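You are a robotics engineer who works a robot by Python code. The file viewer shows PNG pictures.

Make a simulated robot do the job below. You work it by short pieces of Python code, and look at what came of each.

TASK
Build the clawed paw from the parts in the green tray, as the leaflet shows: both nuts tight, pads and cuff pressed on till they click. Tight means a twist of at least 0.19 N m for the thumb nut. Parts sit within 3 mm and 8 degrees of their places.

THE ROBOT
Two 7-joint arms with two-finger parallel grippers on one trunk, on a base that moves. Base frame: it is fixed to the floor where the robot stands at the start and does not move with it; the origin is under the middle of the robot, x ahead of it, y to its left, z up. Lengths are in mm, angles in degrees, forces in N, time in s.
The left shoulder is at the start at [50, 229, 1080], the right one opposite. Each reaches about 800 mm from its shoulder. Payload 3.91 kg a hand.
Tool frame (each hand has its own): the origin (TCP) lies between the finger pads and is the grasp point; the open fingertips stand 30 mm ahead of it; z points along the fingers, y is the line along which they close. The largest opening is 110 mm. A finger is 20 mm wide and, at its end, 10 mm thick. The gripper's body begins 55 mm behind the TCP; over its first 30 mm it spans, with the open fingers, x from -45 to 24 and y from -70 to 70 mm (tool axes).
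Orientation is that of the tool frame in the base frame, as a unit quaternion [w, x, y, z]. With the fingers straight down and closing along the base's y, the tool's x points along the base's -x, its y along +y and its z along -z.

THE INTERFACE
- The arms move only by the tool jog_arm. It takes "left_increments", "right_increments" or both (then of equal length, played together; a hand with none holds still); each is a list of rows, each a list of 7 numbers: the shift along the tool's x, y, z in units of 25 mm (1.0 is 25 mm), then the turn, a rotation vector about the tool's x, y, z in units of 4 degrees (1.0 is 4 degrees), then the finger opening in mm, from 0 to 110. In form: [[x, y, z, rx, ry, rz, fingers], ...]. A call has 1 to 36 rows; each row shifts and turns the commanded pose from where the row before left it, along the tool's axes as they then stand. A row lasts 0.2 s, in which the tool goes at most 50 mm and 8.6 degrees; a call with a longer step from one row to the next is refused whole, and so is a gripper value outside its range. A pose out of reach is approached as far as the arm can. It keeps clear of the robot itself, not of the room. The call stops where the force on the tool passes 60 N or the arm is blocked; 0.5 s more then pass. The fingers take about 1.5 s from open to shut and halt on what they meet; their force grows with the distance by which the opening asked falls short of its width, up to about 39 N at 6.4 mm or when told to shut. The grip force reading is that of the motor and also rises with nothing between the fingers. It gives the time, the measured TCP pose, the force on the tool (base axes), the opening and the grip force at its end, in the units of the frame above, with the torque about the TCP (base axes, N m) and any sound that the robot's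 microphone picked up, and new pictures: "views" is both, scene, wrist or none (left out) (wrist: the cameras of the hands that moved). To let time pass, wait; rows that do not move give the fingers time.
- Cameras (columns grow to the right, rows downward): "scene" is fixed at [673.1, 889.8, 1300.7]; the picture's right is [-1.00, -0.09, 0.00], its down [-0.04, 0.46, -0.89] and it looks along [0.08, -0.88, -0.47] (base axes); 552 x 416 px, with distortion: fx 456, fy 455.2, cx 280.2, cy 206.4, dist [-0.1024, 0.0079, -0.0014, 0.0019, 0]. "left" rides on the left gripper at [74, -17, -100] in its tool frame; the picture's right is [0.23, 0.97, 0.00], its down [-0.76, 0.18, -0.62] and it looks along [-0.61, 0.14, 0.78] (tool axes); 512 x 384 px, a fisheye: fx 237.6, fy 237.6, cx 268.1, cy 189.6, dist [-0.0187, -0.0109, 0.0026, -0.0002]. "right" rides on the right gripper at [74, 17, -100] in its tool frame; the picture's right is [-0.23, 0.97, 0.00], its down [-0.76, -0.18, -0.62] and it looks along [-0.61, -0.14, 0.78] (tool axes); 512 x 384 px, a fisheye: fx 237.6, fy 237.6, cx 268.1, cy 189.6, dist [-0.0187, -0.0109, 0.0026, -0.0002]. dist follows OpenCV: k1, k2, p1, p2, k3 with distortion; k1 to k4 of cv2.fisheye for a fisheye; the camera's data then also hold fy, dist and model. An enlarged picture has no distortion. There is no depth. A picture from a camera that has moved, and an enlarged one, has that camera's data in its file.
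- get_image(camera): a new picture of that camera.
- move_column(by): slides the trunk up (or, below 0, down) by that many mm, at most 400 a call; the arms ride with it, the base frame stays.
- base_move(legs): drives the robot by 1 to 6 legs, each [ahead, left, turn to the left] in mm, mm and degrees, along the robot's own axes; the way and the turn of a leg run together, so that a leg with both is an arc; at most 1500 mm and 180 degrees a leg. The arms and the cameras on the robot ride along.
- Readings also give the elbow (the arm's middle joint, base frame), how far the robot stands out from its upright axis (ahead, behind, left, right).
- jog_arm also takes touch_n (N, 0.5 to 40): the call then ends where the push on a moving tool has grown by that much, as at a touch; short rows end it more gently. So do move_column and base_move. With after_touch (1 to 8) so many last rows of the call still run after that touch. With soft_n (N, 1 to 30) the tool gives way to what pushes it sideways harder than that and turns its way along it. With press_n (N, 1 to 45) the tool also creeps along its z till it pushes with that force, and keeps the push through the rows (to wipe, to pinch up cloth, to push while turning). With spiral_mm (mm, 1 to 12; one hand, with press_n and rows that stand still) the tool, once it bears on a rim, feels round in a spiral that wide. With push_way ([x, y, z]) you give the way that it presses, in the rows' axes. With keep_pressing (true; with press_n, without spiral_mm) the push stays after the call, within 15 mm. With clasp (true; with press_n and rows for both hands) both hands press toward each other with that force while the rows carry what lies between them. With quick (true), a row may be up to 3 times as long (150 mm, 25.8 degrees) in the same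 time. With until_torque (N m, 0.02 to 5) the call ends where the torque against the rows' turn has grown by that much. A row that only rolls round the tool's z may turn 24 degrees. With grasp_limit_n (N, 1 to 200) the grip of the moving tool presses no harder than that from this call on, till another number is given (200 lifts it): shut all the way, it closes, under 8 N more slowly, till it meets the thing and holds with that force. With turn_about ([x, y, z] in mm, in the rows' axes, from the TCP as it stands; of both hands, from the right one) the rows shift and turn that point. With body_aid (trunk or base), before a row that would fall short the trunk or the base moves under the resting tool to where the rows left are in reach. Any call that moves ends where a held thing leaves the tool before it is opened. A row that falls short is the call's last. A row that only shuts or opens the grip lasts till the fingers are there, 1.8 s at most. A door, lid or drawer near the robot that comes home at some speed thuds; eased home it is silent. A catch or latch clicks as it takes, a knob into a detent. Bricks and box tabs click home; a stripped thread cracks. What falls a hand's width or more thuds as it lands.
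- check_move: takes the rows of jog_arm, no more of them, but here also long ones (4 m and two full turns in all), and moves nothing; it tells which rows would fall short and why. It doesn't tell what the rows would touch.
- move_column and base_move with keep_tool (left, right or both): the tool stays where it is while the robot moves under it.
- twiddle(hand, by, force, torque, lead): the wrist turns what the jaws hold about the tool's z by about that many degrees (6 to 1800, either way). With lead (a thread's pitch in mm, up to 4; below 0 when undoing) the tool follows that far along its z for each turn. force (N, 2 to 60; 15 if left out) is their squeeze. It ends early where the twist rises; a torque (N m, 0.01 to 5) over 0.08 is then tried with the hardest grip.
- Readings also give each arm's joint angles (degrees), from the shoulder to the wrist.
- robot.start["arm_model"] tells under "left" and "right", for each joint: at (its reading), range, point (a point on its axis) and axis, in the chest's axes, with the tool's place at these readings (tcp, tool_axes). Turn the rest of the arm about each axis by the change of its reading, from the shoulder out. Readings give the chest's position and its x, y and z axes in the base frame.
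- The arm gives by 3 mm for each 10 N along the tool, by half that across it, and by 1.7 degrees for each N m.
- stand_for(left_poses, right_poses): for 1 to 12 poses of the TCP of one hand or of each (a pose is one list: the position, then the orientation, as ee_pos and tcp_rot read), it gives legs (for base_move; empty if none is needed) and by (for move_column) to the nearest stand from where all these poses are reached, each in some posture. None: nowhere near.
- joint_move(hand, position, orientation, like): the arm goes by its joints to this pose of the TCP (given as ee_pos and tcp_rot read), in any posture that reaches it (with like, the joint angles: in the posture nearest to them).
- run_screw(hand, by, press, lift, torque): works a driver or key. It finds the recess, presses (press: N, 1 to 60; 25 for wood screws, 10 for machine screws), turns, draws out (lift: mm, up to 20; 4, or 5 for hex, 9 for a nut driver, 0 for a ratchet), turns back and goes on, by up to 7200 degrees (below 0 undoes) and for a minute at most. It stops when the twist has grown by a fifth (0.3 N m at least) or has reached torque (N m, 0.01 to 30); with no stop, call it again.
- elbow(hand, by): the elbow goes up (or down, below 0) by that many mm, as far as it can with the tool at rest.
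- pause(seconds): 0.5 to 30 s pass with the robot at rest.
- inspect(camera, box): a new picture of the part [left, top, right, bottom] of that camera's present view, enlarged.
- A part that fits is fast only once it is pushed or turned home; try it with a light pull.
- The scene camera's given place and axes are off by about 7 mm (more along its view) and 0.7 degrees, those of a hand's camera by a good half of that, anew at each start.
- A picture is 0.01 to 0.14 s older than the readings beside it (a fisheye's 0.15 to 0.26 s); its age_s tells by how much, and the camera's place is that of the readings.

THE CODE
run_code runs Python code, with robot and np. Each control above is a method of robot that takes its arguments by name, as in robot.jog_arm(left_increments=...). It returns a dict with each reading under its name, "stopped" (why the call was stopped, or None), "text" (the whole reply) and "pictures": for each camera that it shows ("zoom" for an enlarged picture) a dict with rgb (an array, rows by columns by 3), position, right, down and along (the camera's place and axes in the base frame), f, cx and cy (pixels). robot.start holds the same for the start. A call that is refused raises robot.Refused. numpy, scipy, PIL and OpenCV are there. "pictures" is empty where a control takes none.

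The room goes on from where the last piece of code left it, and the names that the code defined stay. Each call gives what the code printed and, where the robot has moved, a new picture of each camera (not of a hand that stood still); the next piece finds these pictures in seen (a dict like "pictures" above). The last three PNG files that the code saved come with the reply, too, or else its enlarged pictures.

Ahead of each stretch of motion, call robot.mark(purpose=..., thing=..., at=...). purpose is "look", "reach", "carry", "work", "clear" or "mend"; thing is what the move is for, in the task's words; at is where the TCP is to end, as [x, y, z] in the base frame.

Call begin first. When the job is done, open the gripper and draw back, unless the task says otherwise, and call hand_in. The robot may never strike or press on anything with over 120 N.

Request:
begin()

```text
The code runs in /workdir/runs/start0.
time_s: 0.0
left_ee_pos: [502.0, 255.8, 1061.8]
left_tcp_rot: [0.0, -0.001, 1.0, 0.0]
left_contact_force: [0.7, 0.4, 0.6]
left_ft_torque: [0.0, 0.02, 0.03]
left_grip_width: 109.9
left_grip_force: 0.1
left_joint angles: [107.5, 43.7, -85.1, 82.8, -79.1, 108.2, -138.5]
left_elbow: [275.1, 427.2, 1148.0]
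right_ee_pos: [394.9, -540.5, 1015.5]
right_tcp_rot: [0.001, -0.001, 1.0, 0.0]
right_contact_force: [1.0, 1.3, -0.8]
right_ft_torque: [0.03, 0.01, 0.0]
right_grip_width: 110.1
right_grip_force: 0.1
right_joint angles: [129.2, 3.1, 112.4, 83.7, 46.8, 75.1, 107.1]
right_elbow: [293.1, -264.1, 1268.4]
trunk travel left (down, up): [-300.0, 203.0]
robot x, y, heading: [0.9, -0.5, 0.2]
stands out: [550.0, 295.0, 493.0, 611.0]
chest position: [-0.1, 0.5, 1080.4]
chest axes: [[1.0, 0.0, 0.0], [0.0, 1.0, 0.0], [0.0, 0.0, 1.0]]
at 0 s; pictures: scene, right, left
```

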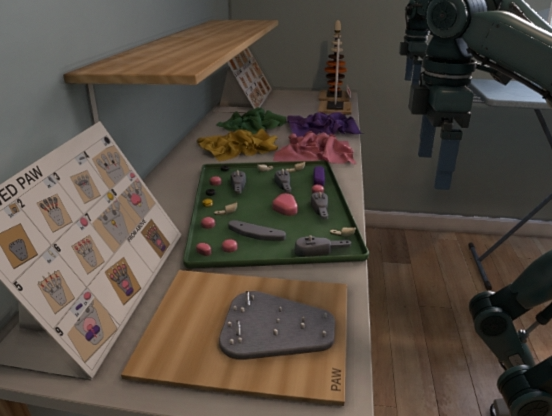

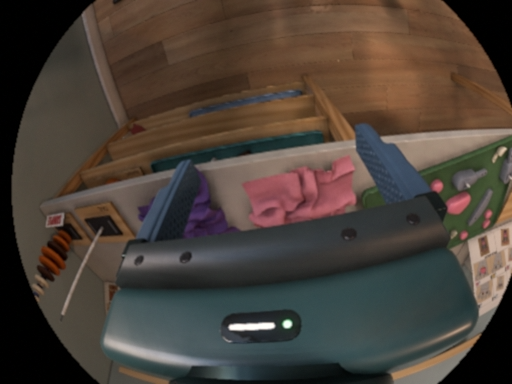

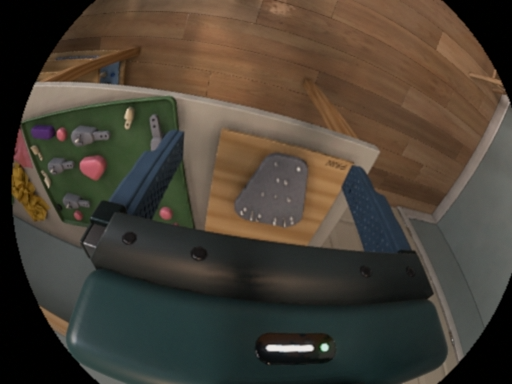

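```python
print(robot.start.keys())
print(robot.start['arm_model'])
for k,v in robot.start['pictures'].items():
    print(k,{a:b for a,b in v.items() if a!='rgb'})
from PIL import Image
r=robot.inspect(camera='scene',box=[0,110,190,385])
print(r['text'])
z=r['pictures']['zoom']; print(z['rgb'].shape,{a:b for a,b in z.items() if a!='rgb'})
r=robot.inspect(camera='scene',box=[175,150,375,275])
r=robot.inspect(camera='scene',box=[200,270,360,380])
```

```text
dict_keys(['stopped', 'text', 'time_s', 'left_ee_pos', 'left_tcp_rot', 'left_contact_force', 'left_ft_torque', 'left_grip_width', 'left_grip_force', 'left_joint angles', 'left_elbow', 'right_ee_pos', 'right_tcp_rot', 'right_contact_force', 'right_ft_torque', 'right_grip_width', 'right_grip_force', 'right_joint angles', 'right_elbow', 'trunk travel left (down, up)', 'robot x, y, heading', 'stands out', 'chest position', 'chest axes', 'pictures', 'arm_model'])
{'left': {'at': [107.52, 43.7, -85.14, 82.79, -79.06, 108.24, -138.51], 'range': [[-66.0, 170.0], [-23.0, 147.0], [-147.0, 147.0], [2.0, 144.0], [-164.0, 164.0], [-115.0, 115.0], [-172.0, 172.0]], 'point': [[50.0, 164.6, 0.0], [50.0, 229.0, 0.0], [114.1, 293.3, 20.2], [276.3, 428.8, 73.2], [356.8, 384.0, 106.9], [502.2, 255.9, 170.7], [502.2, 255.9, 115.7]], 'axis': [[0.0, -1.0, 0.0], [-0.301, 0.0, 0.9536], [-0.6894, -0.6909, -0.2176], [0.3558, -0.0613, -0.9326], [-0.7125, 0.6279, -0.3131], [0.6613, 0.7501, -0.0005], [0.0002, 0.0005, 1.0]], 'slides': [False, False, False, False, False, False, False], 'tcp': [502.1, 255.8, -19.3], 'tool_axes': [[-1.0, -0.0015, 0.0002], [-0.0015, 1.0, -0.0005], [-0.0002, -0.0005, -1.0]]}, 'right': {'at': [129.17, 3.15, 112.37, 83.68, 46.75, 75.13, 107.07], 'range': [[-66.0, 170.0], [-23.0, 147.0], [-147.0, 147.0], [2.0, 144.0], [-164.0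, 164.0], [-115.0, 115.0], [-172.0, 172.0]], 'point': [[50.0, -164.6, 0.0], [50.0, -229.0, 0.0], [122.0, -234.1, 58.6], [294.0, -264.5, 189.0], [336.3, -352.2, 177.7], [394.5, -540.7, 125.5], [394.5, -540.7, 70.5]], 'axis': [[0.0, -1.0, 0.0], [0.6316, 0.0, -0.7753], [0.7741, -0.0549, 0.6306], [0.6002, 0.38, -0.7038], [0.285, -0.9238, -0.2557], [0.9556, 0.2947, 0.0006], [0.0009, -0.0008, -1.0]], 'slides': [False, False, False, False, False, False, False], 'tcp': [394.6, -540.8, -64.5], 'tool_axes': [[-1.0, -0.0013, -0.0009], [-0.0013, 1.0, -0.0008], [0.0009, -0.0008, -1.0]]}}
scene {'position': array([ 673.1,  889.8, 1300.7]), 'right': array([-0.9964, -0.085 ,  0.    ]), 'down': array([-0.0396,  0.4638, -0.8851]), 'along': array([ 0.0753, -0.8819, -0.4655]), 'f': 456.0, 'cx': 280.2, 'cy': 206.4, 'fy': 455.2, 'dist': array([-0.1024,  0.0079, -0.0014,  0.0019,  0.    ]), 'model': 'radial', 'age_s': 0.103}
right {'position': array([ 320.4, -524. , 1115.3]), 'right': array([ 0.2267,  0.9739, -0.001 ]), 'down': array([ 0.7609, -0.1764,  0.6244]), 'along': array([ 0.608 , -0.1423, -0.7811]), 'f': 237.6, 'cx': 268.1, 'cy': 189.6, 'fy': 237.6, 'dist': array([-0.0187, -0.0109,  0.0026, -0.0002]), 'model': 'fisheye', 'age_s': 0.227}
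left {'position': array([ 428.4,  238.7, 1161.3]), 'right': array([-2.291e-01,  9.734e-01, -3.000e-04]), 'down': array([0.7618, 0.1795, 0.6224]), 'along': array([ 0.6059,  0.1423, -0.7827]), 'f': 237.6, 'cx': 268.1, 'cy': 189.6, 'fy': 237.6, 'dist': array([-0.0187, -0.0109,  0.0026, -0.0002]), 'model': 'fisheye', 'age_s': 0.175}
1.43 times; it has an f, cx and cy of its own
(417, 552, 3) {'position': array([ 673.1,  889.8, 1300.7]), 'right': array([-0.9964, -0.085 ,  0.    ]), 'down': array([-0.0396,  0.4638, -0.8851]), 'along': array([ 0.0753, -0.8819, -0.4655]), 'f': 650.4, 'cx': 431.0, 'cy': 144.2, 'age_s': 0.103}
at 0 s; pictures: 002_zoom.png, 003_zoom.png, 004_zoom.png
```

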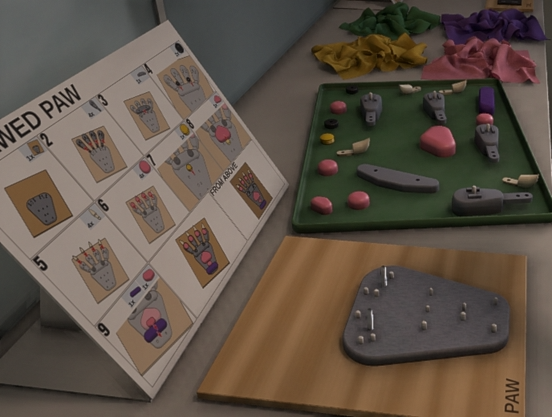

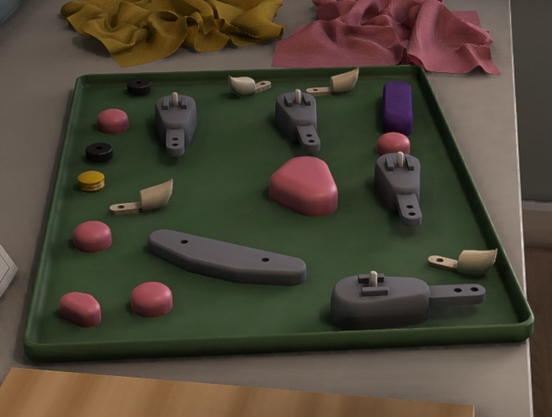

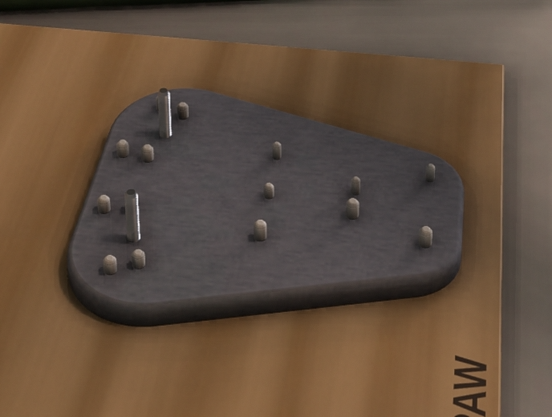

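```python
import cv2
def zoom(cam,box,name=None):
    r=robot.inspect(camera=cam,box=box); z=r['pictures']['zoom']
    return z
def save(z,name,s=1):
    a=z['rgb'] if isinstance(z,dict) else z
    if s!=1: a=cv2.resize(a,None,fx=s,fy=s,interpolation=cv2.INTER_CUBIC)
    Image.fromarray(a).save(name)
z1=zoom('scene',[0,180,92,275]);z2=zoom('scene',[60,130,160,230]);z3=zoom('scene',[10,250,140,370])
save(z1,'a.png',1.6);save(z2,'b.png',1.6);save(z3,'c.png',1.6)
```

```text
at 0 s; pictures: a.png, b.png, c.png
```

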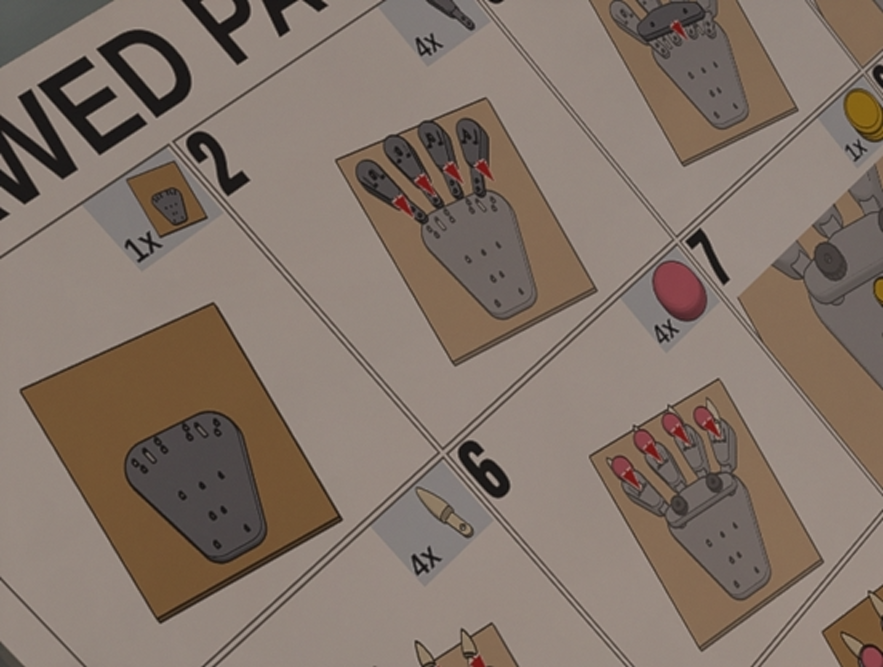

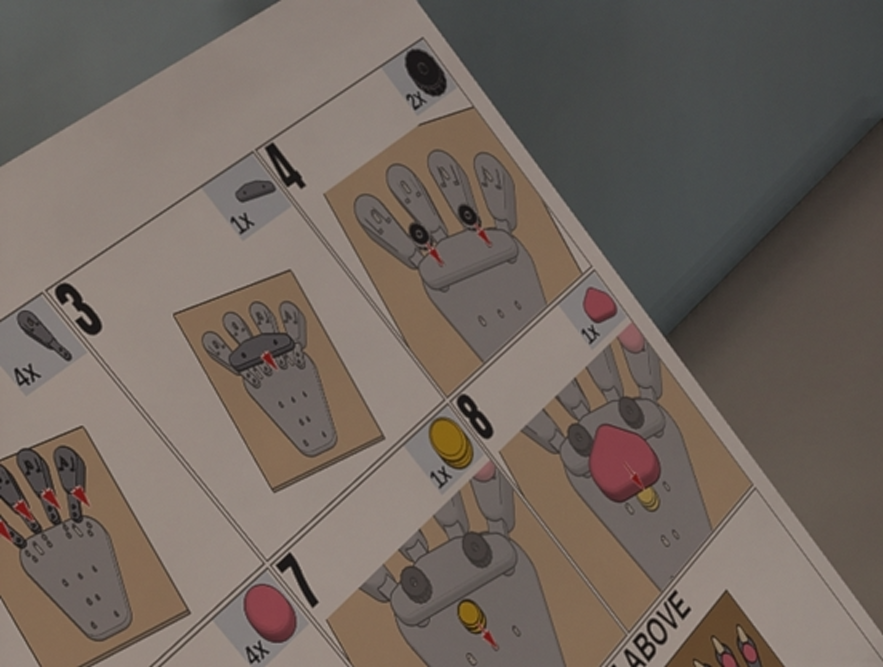

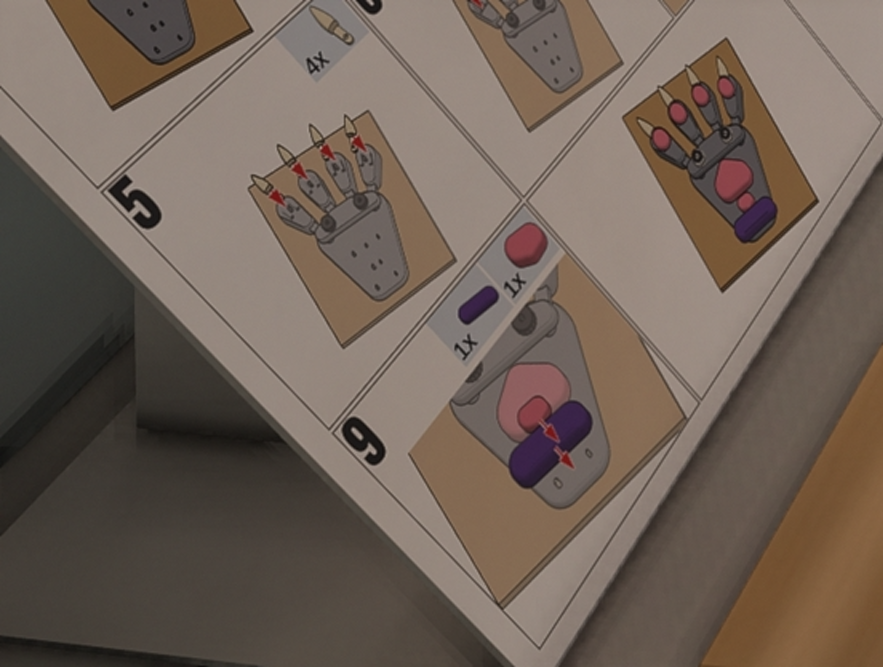

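```python
def mosaic(cam,box,tw=92,th=69,step=(70,50),F=None):
    zs=[]
    x0,y0,x1,y1=box
    xs=np.arange(x0,max(x1-tw,x0)+step[0],step[0]); ys=np.arange(y0,max(y1-th,y0)+step[1],step[1])
    W,H=(552,416) if cam=='scene' else (512,384)
    for y in ys:
        for x in xs:
            xx=int(min(x,W-tw)); yy=int(min(y,H-th))
            zs.append(zoom(cam,[xx,yy,xx+tw,yy+th]))
    return zs
def proj(c,P):
    P=np.asarray(P,float); d=P-c['position']
    x=d@c['right'];y=d@c['down'];z=d@c['along']
    m=c.get('model')
    if m is None or 'dist' not in c:
        return np.stack([c['f']*x/z+c['cx'],c.get('fy',c['f'])*y/z+c['cy']],-1)
    k=c['dist']
    if m=='fisheye':
        r=np.hypot(x,y);t=np.arctan2(r,z);td=t*(1+k[0]*t**2+k[1]*t**4+k[2]*t**6+k[3]*t**8)
        s=td/np.maximum(r,1e-9)
        return np.stack([c['f']*x*s+c['cx'],c['fy']*y*s+c['cy']],-1)
    a=x/z;b=y/z;r2=a*a+b*b;g=1+k[0]*r2+k[1]*r2**2+k[4]*r2**3
    u=a*g+2*k[2]*a*b+k[3]*(r2+2*a*a);v=b*g+k[2]*(r2+2*b*b)+2*k[3]*a*b
    return np.stack([c['f']*u+c['cx'],c['fy']*v+c['cy']],-1)
def ray(c,uv):
    u,v=uv; m=c.get('model')
    a=(u-c['cx'])/c['f'];b=(v-c['cy'])/c.get('fy',c['f'])
    if m=='fisheye' and 'dist' in c:
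        k=c['dist'];td=np.hypot(a,b);t=td
        for i in range(20): t=td/(1+k[0]*t**2+k[1]*t**4+k[2]*t**6+k[3]*t**8)
        s=np.sin(t)/max(td,1e-9); d=np.array([a*s,b*s,np.cos(t)])
    elif m=='radial' and 'dist' in c:
        p=cv2.undistortPoints(np.array([[[a,b]]],float),np.eye(3),c['dist'])[0,0]; d=np.array([p[0],p[1],1])
    else: d=np.array([a,b,1.])
    w=d[0]*c['right']+d[1]*c['down']+d[2]*c['along']; return w/np.linalg.norm(w)
def onz(c,uv,z):
    d=ray(c,uv);p=c['position'];return p+d*(z-p[2])/d[2]
def tri(obs):
    A=np.zeros((3,3));b=np.zeros(3)
    for c,uv in obs:
        d=ray(c,uv);M=np.eye(3)-np.outer(d,d);A+=M;b+=M@c['position']
    P=np.linalg.solve(A,b)
    res=[np.linalg.norm((np.eye(3)-np.outer(ray(c,uv),ray(c,uv)))@(P-c['position'])) for c,uv in obs]
    return P,np.round(res,2)
def render(zs,Pgrid):
    H,W=Pgrid.shape[:2]; out=np.zeros((H,W,3));wt=np.zeros((H,W))
    for z in zs:
        uv=proj(z,Pgrid).astype(np.float32);h,w=z['rgb'].shape[:2]
        ww=np.clip(np.minimum(np.minimum(uv[...,0],w-1-uv[...,0]),np.minimum(uv[...,1],h-1-uv[...,1])),0,30)
        ww=ww*(((Pgrid-z['position'])@z['along'])>0)
        if ww.max()<=0: continue
        im=cv2.remap(z['rgb'],uv[...,0],uv[...,1],cv2.INTER_CUBIC)
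        out+=im*ww[...,None];wt+=ww
    return np.clip(out/np.maximum(wt,1e-6)[...,None],0,255).astype(np.uint8)
S=robot.start['pictures']['scene'];L0=robot.start['pictures']['left'];R0=robot.start['pictures']['right']
zl=mosaic('scene',[0,115,190,385])
print(len(zl),{a:b for a,b in zl[5].items() if a!='rgb'})
# rectify leaflet by corner rays: TR(100,122), BR(181,236), BL(92,378)
dTR,dBR,dBL=ray(S,(100,122)),ray(S,(181,236)),ray(S,(92,378))
print(tri([(S,(345,402)),(L0,(352,162))]),tri([(S,(348,283)),(L0,(221,129))]))
```

```text
18 {'position': array([ 673.1,  889.8, 1300.7]), 'right': array([-0.9964, -0.085 ,  0.    ]), 'down': array([-0.0396,  0.4638, -0.8851]), 'along': array([ 0.0753, -0.8819, -0.4655]), 'f': 2687.1, 'cx': 836.2, 'cy': 249.4, 'age_s': 0.103}
(array([621.31526689, 459.31500728, 769.24396442]), array([2.31, 2.31])) (array([607.1862814 , 197.38062374, 780.53802473]), array([2.53, 2.53]))
at 0 s; pictures: 023_zoom.png, 024_zoom.png, 025_zoom.png
```

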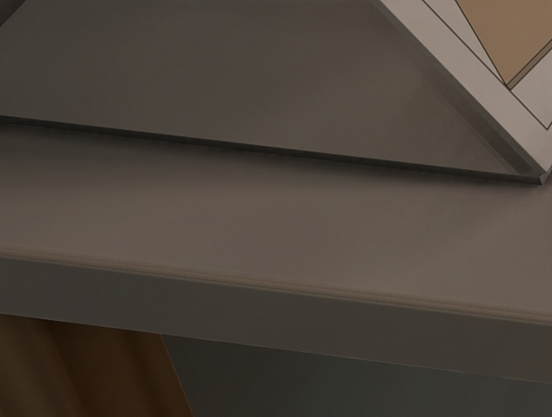

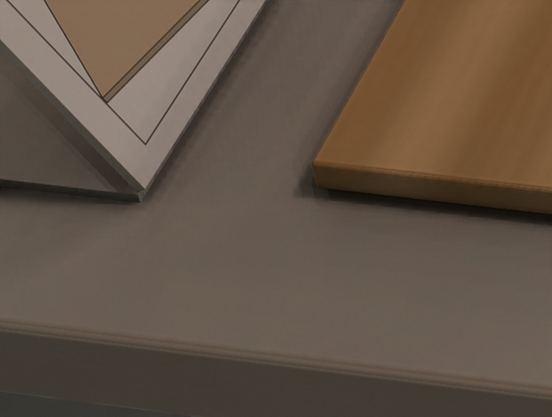

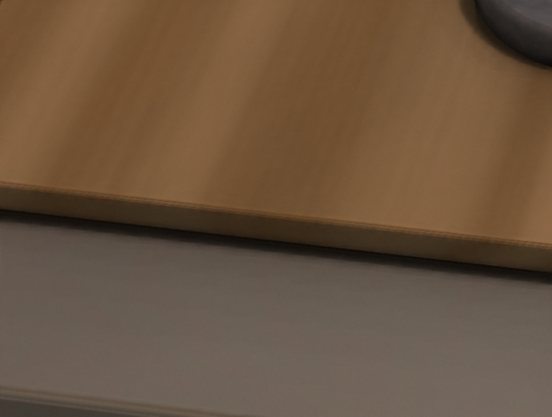

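```python
BR=onz(S,(181,236),765);BL=onz(S,(92,378),765)
ex=(BR-BL);Lw=np.linalg.norm(ex);ex/=Lw
t=((BR-S['position'])@ex)/(dTR@ex);TR=S['position']+t*dTR
ey=TR-BR;Lh=np.linalg.norm(ey);ey/=Lh
print(BL,BR,TR,Lw,Lh)
def grid(o,ex,ey,w,h,s):
    u=np.arange(int(w*s))/s;v=np.arange(int(h*s))/s
    return o+u[None,:,None]*ex+v[:,None,None]*ey
im=render(zl,grid(BL+ey*Lh,ex,-ey,Lw,Lh,5.0))
im=np.clip(im.astype(float)*1.6,0,255).astype(np.uint8)
print(im.shape);H,W=im.shape[:2]
save(cv2.resize(im,None,fx=0.6,fy=0.6,interpolation=cv2.INTER_AREA),'a.png');save(im[:,:W//2],'b.png');save(im[:,W//2:],'c.png')
for p in [(345,402),(348,283),(123,374),(180,271)]: print(onz(S,p,775))
```

```text
[994.45068547 451.99787042 765.        ] [970.83786597  37.47328749 765.        ] [1119.8629793    28.98427804 1026.32118593] 415.19657405150247 300.94735403422527
(1504, 2075, 3)
[619.88804483 465.28632807 775.        ]
[604.56465486 192.49427236 775.        ]
[945.0782556  446.82541151 775.        ]
[930.99926387 182.68533493 775.        ]
at 0 s; pictures: a.png, b.png, c.png
```

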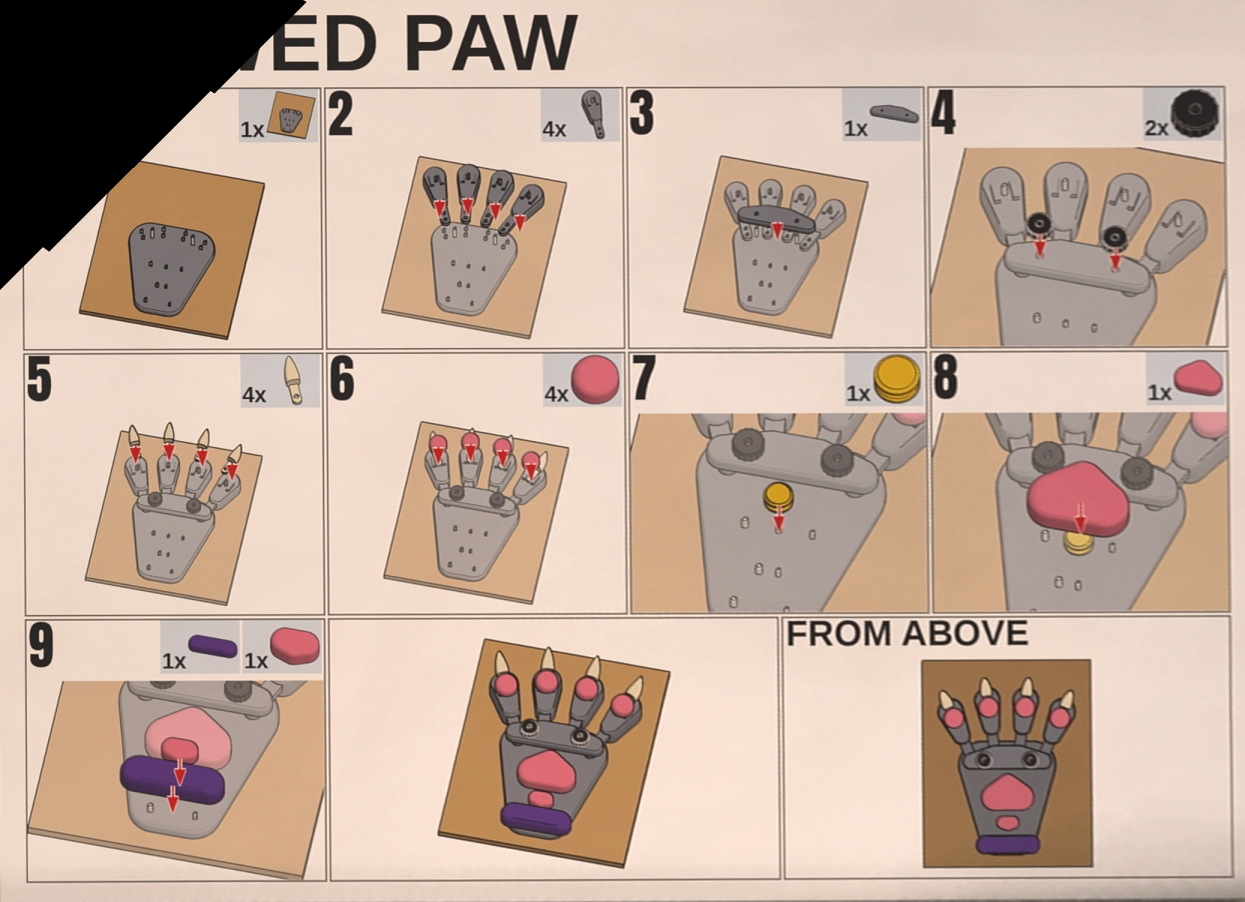

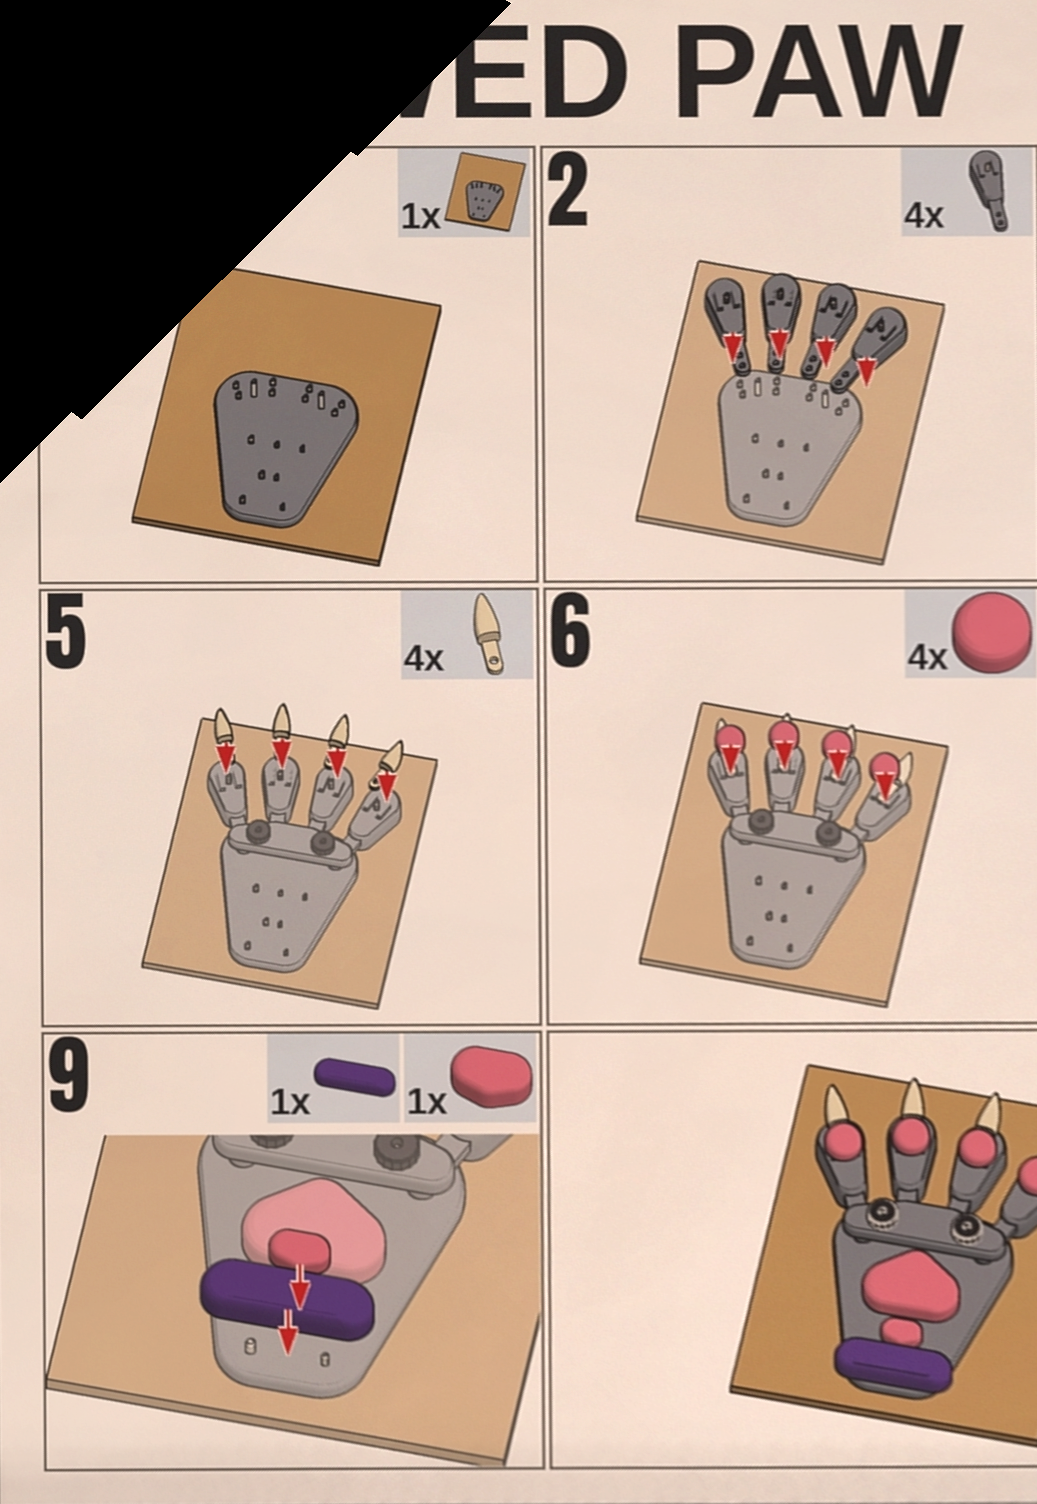

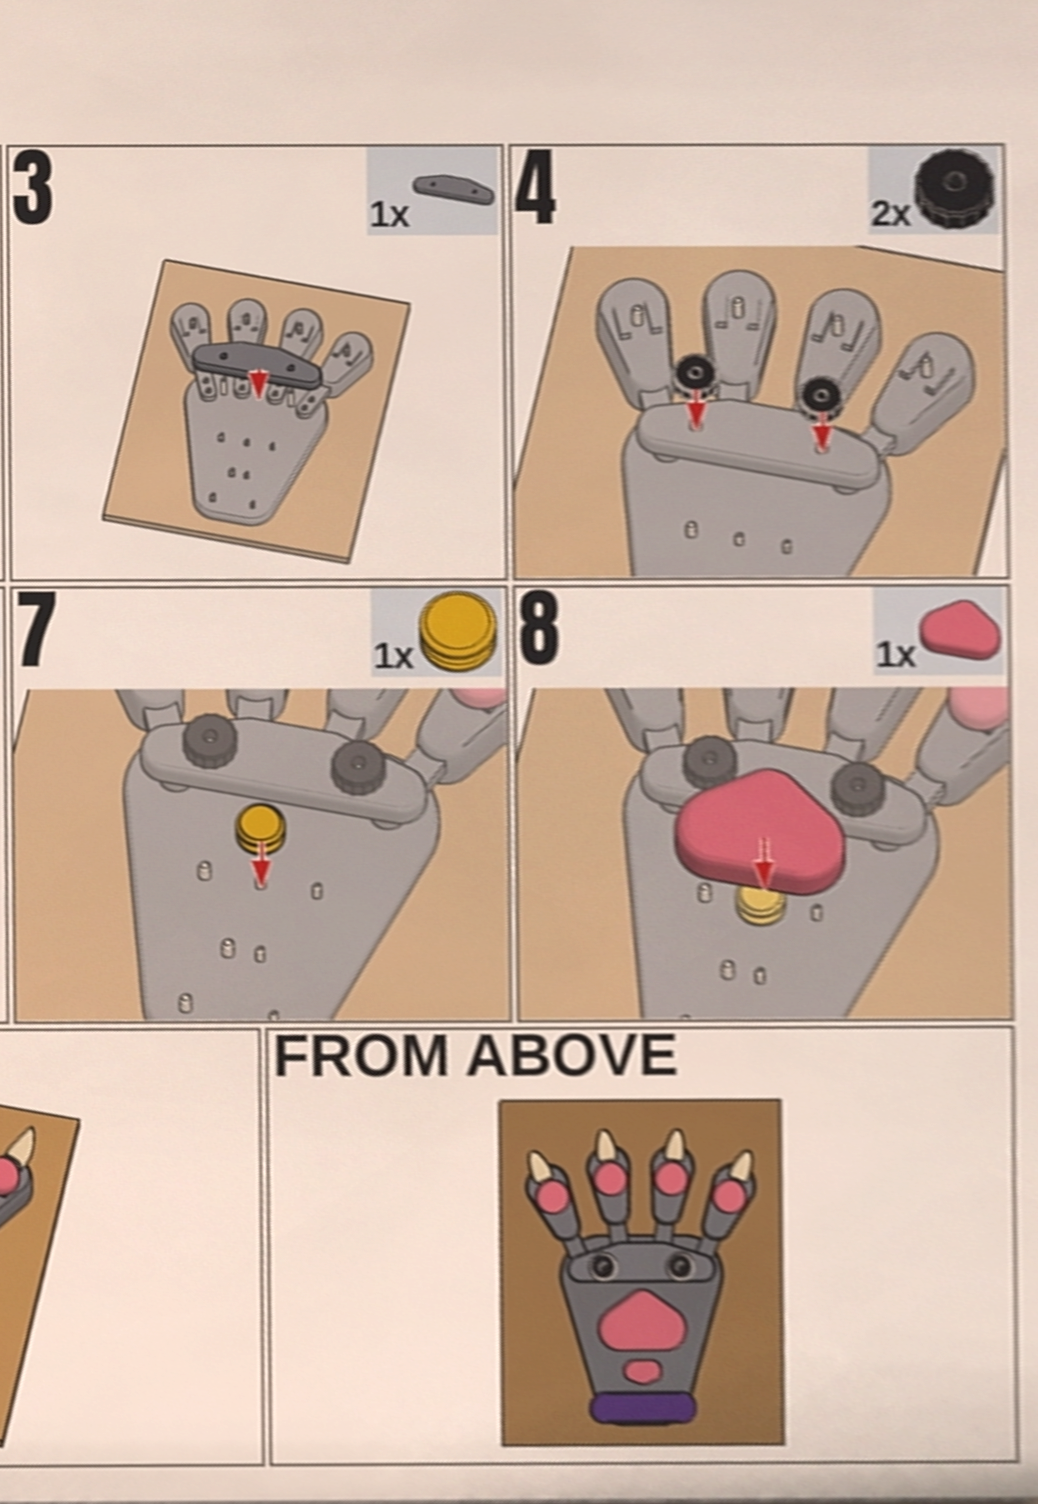

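```python
zt=mosaic('scene',[175,150,375,385])
zL=mosaic('left',[20,90,380,260],tw=86,th=64,step=(66,48))
def top(zs,x0,x1,y0,y1,z,s):
    # picture: up = +x, left = +y
    return render(zs,grid(np.array([x1,y1,z],float),np.array([0,-1.,0]),np.array([-1.,0,0]),y1-y0,x1-x0,s))
def gain(a,g=1.5): return np.clip(a.astype(float)*g,0,255).astype(np.uint8)
def ticks(im,x0,x1,y0,y1,s,step=50):
    im=im.copy()
    for x in np.arange(np.ceil(x0/step)*step,x1,step):
        v=int((x1-x)*s);cv2.line(im,(0,v),(12,v),(255,255,0),1);cv2.putText(im,str(int(x)),(14,v+4),0,0.4,(255,255,0),1)
    for y in np.arange(np.ceil(y0/step)*step,y1,step):
        u=int((y1-y)*s);cv2.line(im,(u,0),(u,12),(255,255,0),1);cv2.putText(im,str(int(y)),(u-12,24),0,0.4,(255,255,0),1)
    return im
B=(540,1000,-420,490)
save(ticks(gain(top(zt,*B,770,1.5)),*B,1.5),'a.png');save(ticks(gain(top(zL,*B,770,1.5)),*B,1.5),'b.png')
for p in [(65,75),(200,78),(277,21),(215,21),(368,258),(364,100),(372,410)]: print(p,ray(S,p),onz(S,p,765))
```

```text
(65, 75) [ 0.49839608 -0.84913948 -0.17482419] [ 2200.29586996 -1712.151242     765.        ]
(200, 78) [ 0.25028144 -0.94686864 -0.20198755] [ 1336.88234388 -1621.43167495   765.        ]
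(277, 21) [ 0.09158431 -0.99156207 -0.09174406] [ 1207.86719582 -4900.0002024    765.        ]
(215, 21) [ 0.21721809 -0.97196737 -0.08997624] [ 1966.37171547 -4897.09326888   765.        ]
(368, 258) [-0.11891476 -0.8249202  -0.55259926] [557.82182426  90.10701667 765.        ]
(364, 100) [-0.09555111 -0.96447385 -0.24629288] [  465.27129044 -1207.98144339   765.        ]
(372, 410) [-0.13248213 -0.61288787 -0.77898456] [581.99334904 468.32306075 765.        ]
at 0 s; pictures: a.png, b.png
```

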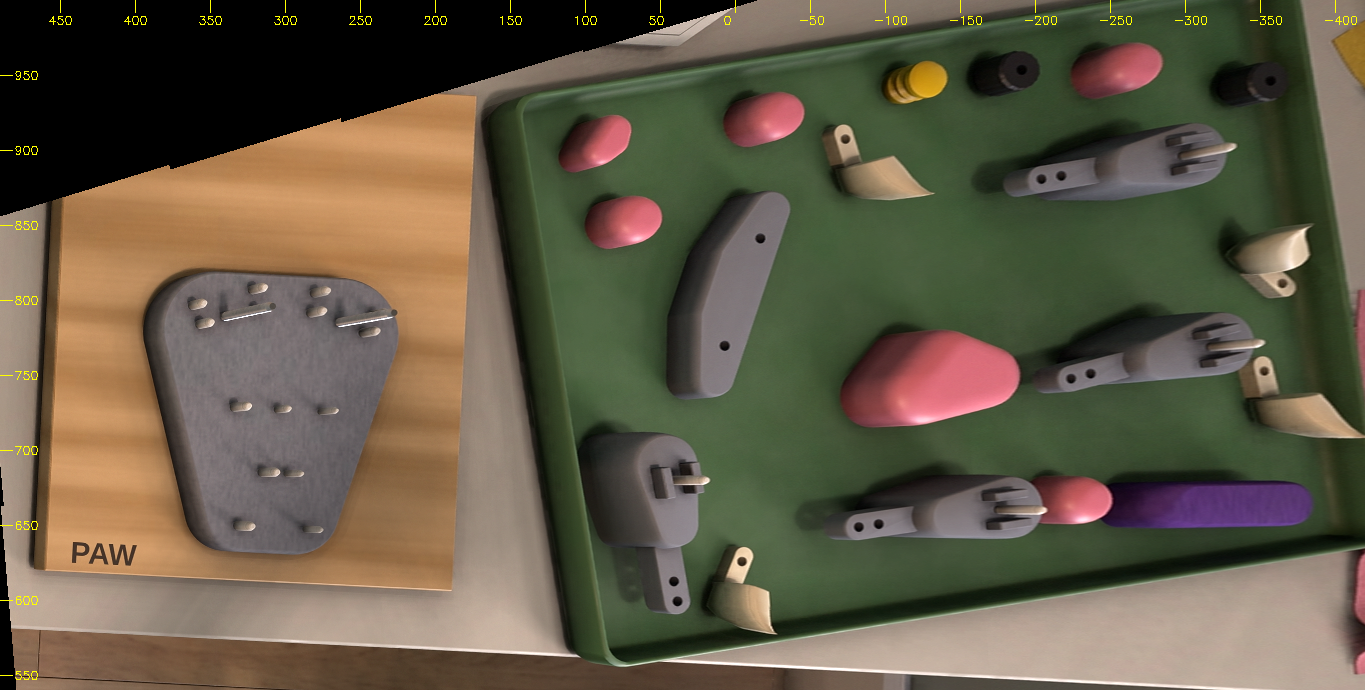

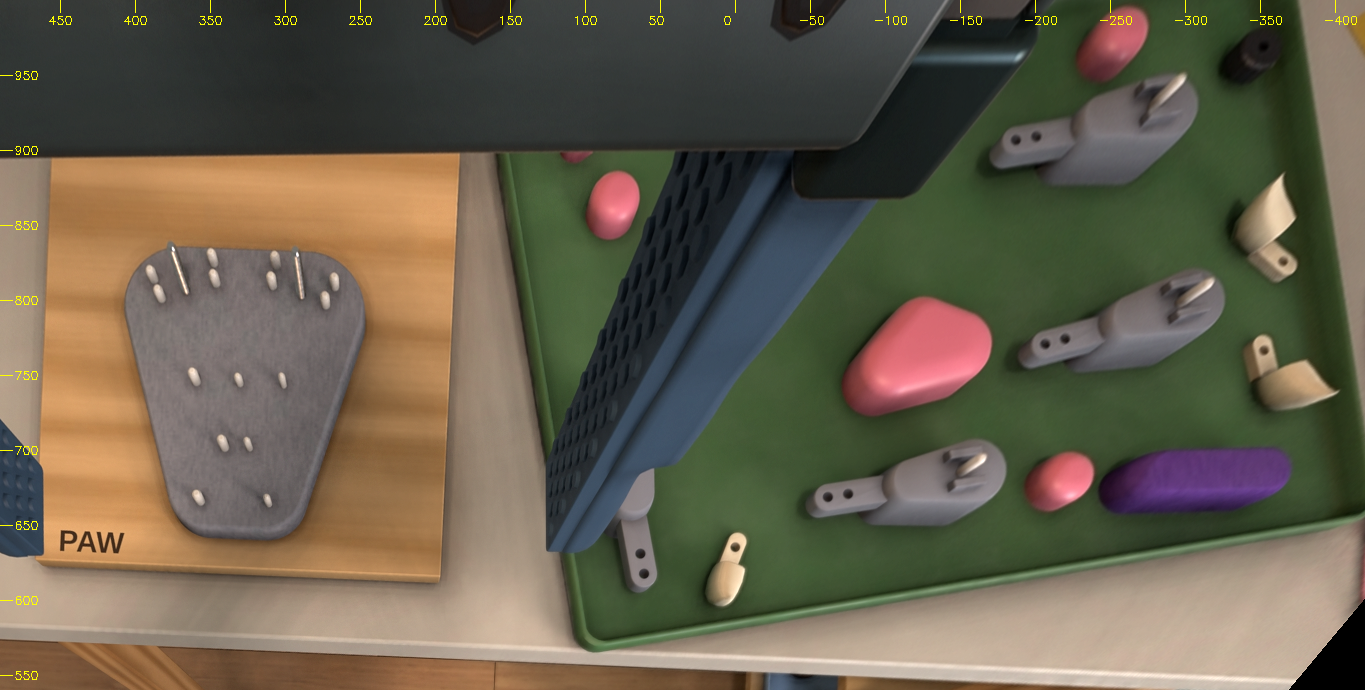

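```python
a=zoom('scene',[352,0,552,200]);b=zoom('scene',[400,240,552,416]);c=zoom('scene',[40,0,300,150])
save(gain(a['rgb']),'a.png',1.5);save(gain(b['rgb']),'b.png',1.5);save(gain(c['rgb']),'c.png',1.5)
from scipy.spatial.transform import Rotation as Rot
R_DOWN=np.array([[-1,0,0],[0,1,0],[0,0,-1.]])
def Ry(yaw,tilt=0):
    # yaw about base z; tilt>0: fingers point forward (away from the camera side)
    return Rot.from_euler('z',yaw,degrees=True).as_matrix()@Rot.from_euler('y',-tilt,degrees=True).as_matrix()@R_DOWN
def quat(R):
    q=Rot.from_matrix(R).as_quat();return [q[3],q[0],q[1],q[2]]
def mat(q): return Rot.from_quat([q[1],q[2],q[3],q[0]]).as_matrix()
def pose(p,yaw=0,tilt=0): return [float(v) for v in p]+[float(v) for v in quat(Ry(yaw,tilt))]
for nm,ps in [('board',[pose([860,400,830],15),pose([860,230,830],-15),pose([650,320,830])]),
              ('board+toeA',[pose([860,400,830],15),pose([860,230,830],-15),pose([650,320,830]),pose([680,60,830]),pose([660,-120,830],-85)]),
              ('nut',[pose([940,-330,810],-20),pose([940,-170,810])]),
              ('all',[pose([860,400,830],15),pose([940,-330,810],-20)])]:
    try:
        r=robot.stand_for(left_poses=ps);print(nm,r['text'])
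    except Exception as e: print(nm,e)
```

```text
board legs: [[375.0, 0.0, 0.0]]
by: 0.0
board+toeA legs: [[375.0, 0.0, 0.0]]
by: 0.0
nut legs: [[300.0, -150.0, 0.0], [0.0, 0.0, -60.0]]
by: 0.0
all legs: [[375.0, 75.0, 0.0], [0.0, 0.0, -90.0]]
by: 0.0
at 0 s; pictures: scene, a.png, b.png, c.png
```

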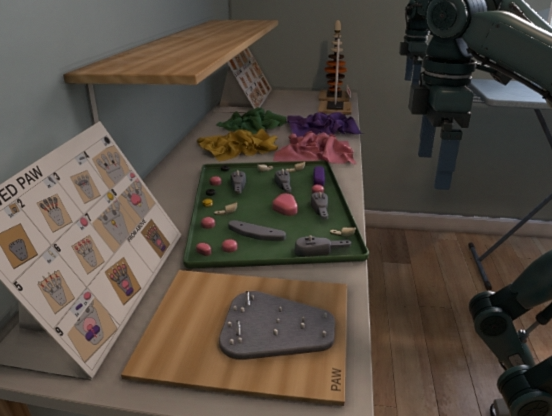

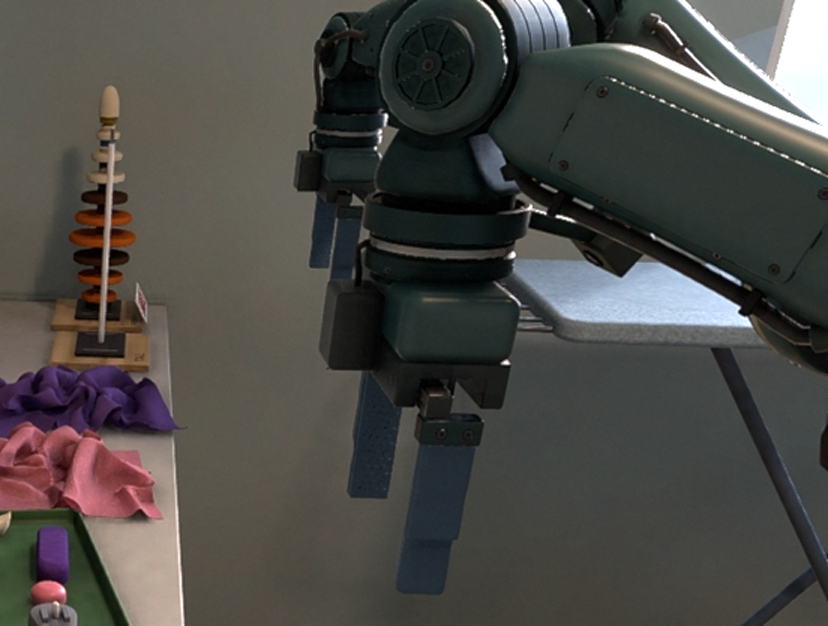

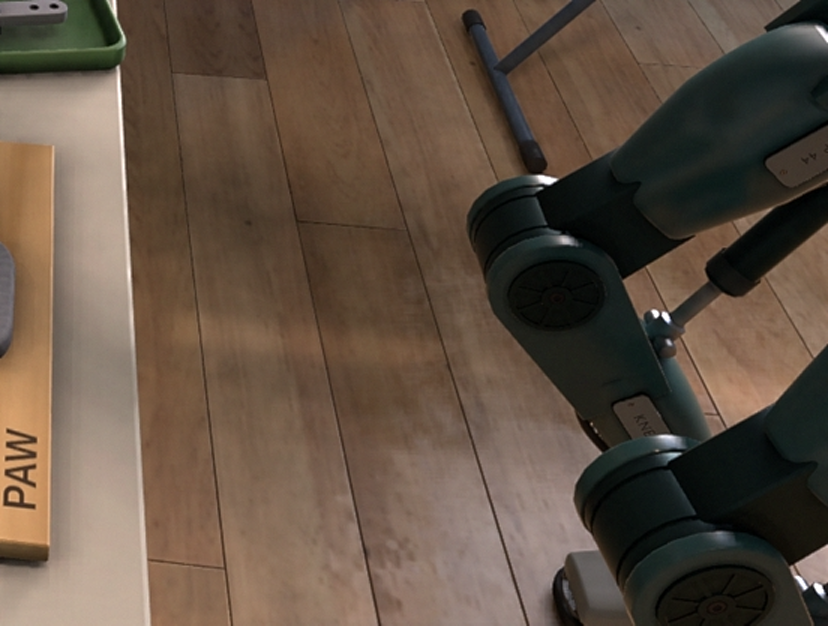

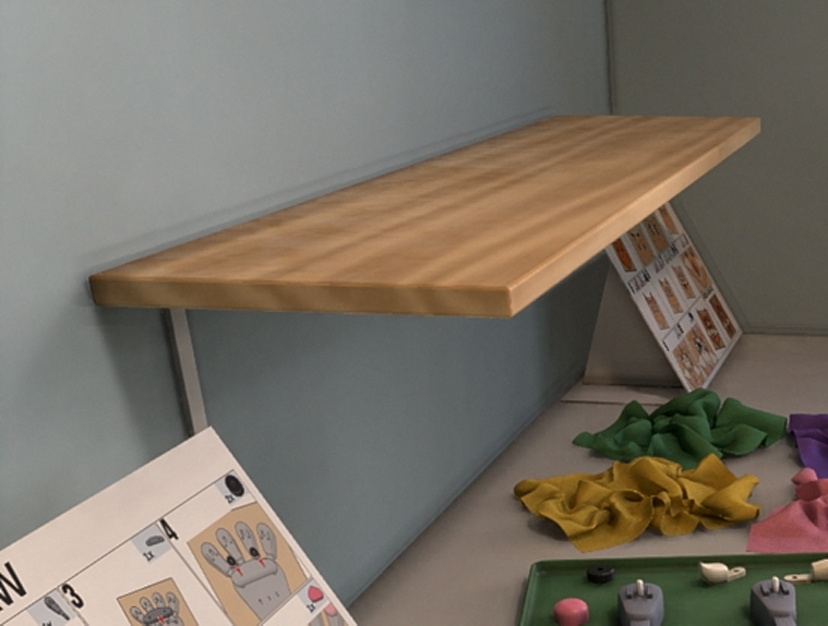

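```python
for p in [(350,612),(585,378),(740,335)]: print('back',onz(c,np.array(p)/1.5,762))
a=zoom('right',[280,40,512,214]);b=zoom('right',[340,290,500,384]);d=zoom('right',[90,320,200,384])
save(gain(a['rgb']),'a.png',1.5);save(np.vstack([gain(b['rgb']),gain(d['rgb'])]),'b.png',1.2)
print(b['rgb'].shape)
# legs: foot points on floor
for cam,p in [(L0,(308,80)),(L0,(139,50)),(R0,(307,77)),(R0,(452,75)),(R0,(130,122))]: print('foot',onz(cam,p,0))
e=zoom('left',[30,20,400,200]);save(gain(e['rgb']),'c.png',1.8)
dd=ray(c,np.array([512,316])/1.5);print(dd, ray(c,np.array([760,133])/1.5),ray(c,np.array([93,303])/1.5))
```

```text
back [1165.1518841 -253.3759477  762.       ]
back [ 1112.45288611 -1091.65527419   762.        ]
back [  911.94470702 -1376.86531604   762.        ]
(512, 512, 3)
foot [617.58382561 482.82733647   0.        ]
foot [ 592.29192961 -400.17743583    0.        ]
foot [ 574.4088456  -397.93163389    0.        ]
foot [614.95433259 474.7861041    0.        ]
foot [  540.95692046 -1371.48172094     0.        ]
[ 0.2573868  -0.94229734 -0.21407418] [ 0.08961468 -0.9909627  -0.0998105 ] [ 0.50035712 -0.84495405 -0.18893227]
at 0 s; pictures: a.png, b.png, c.png
```

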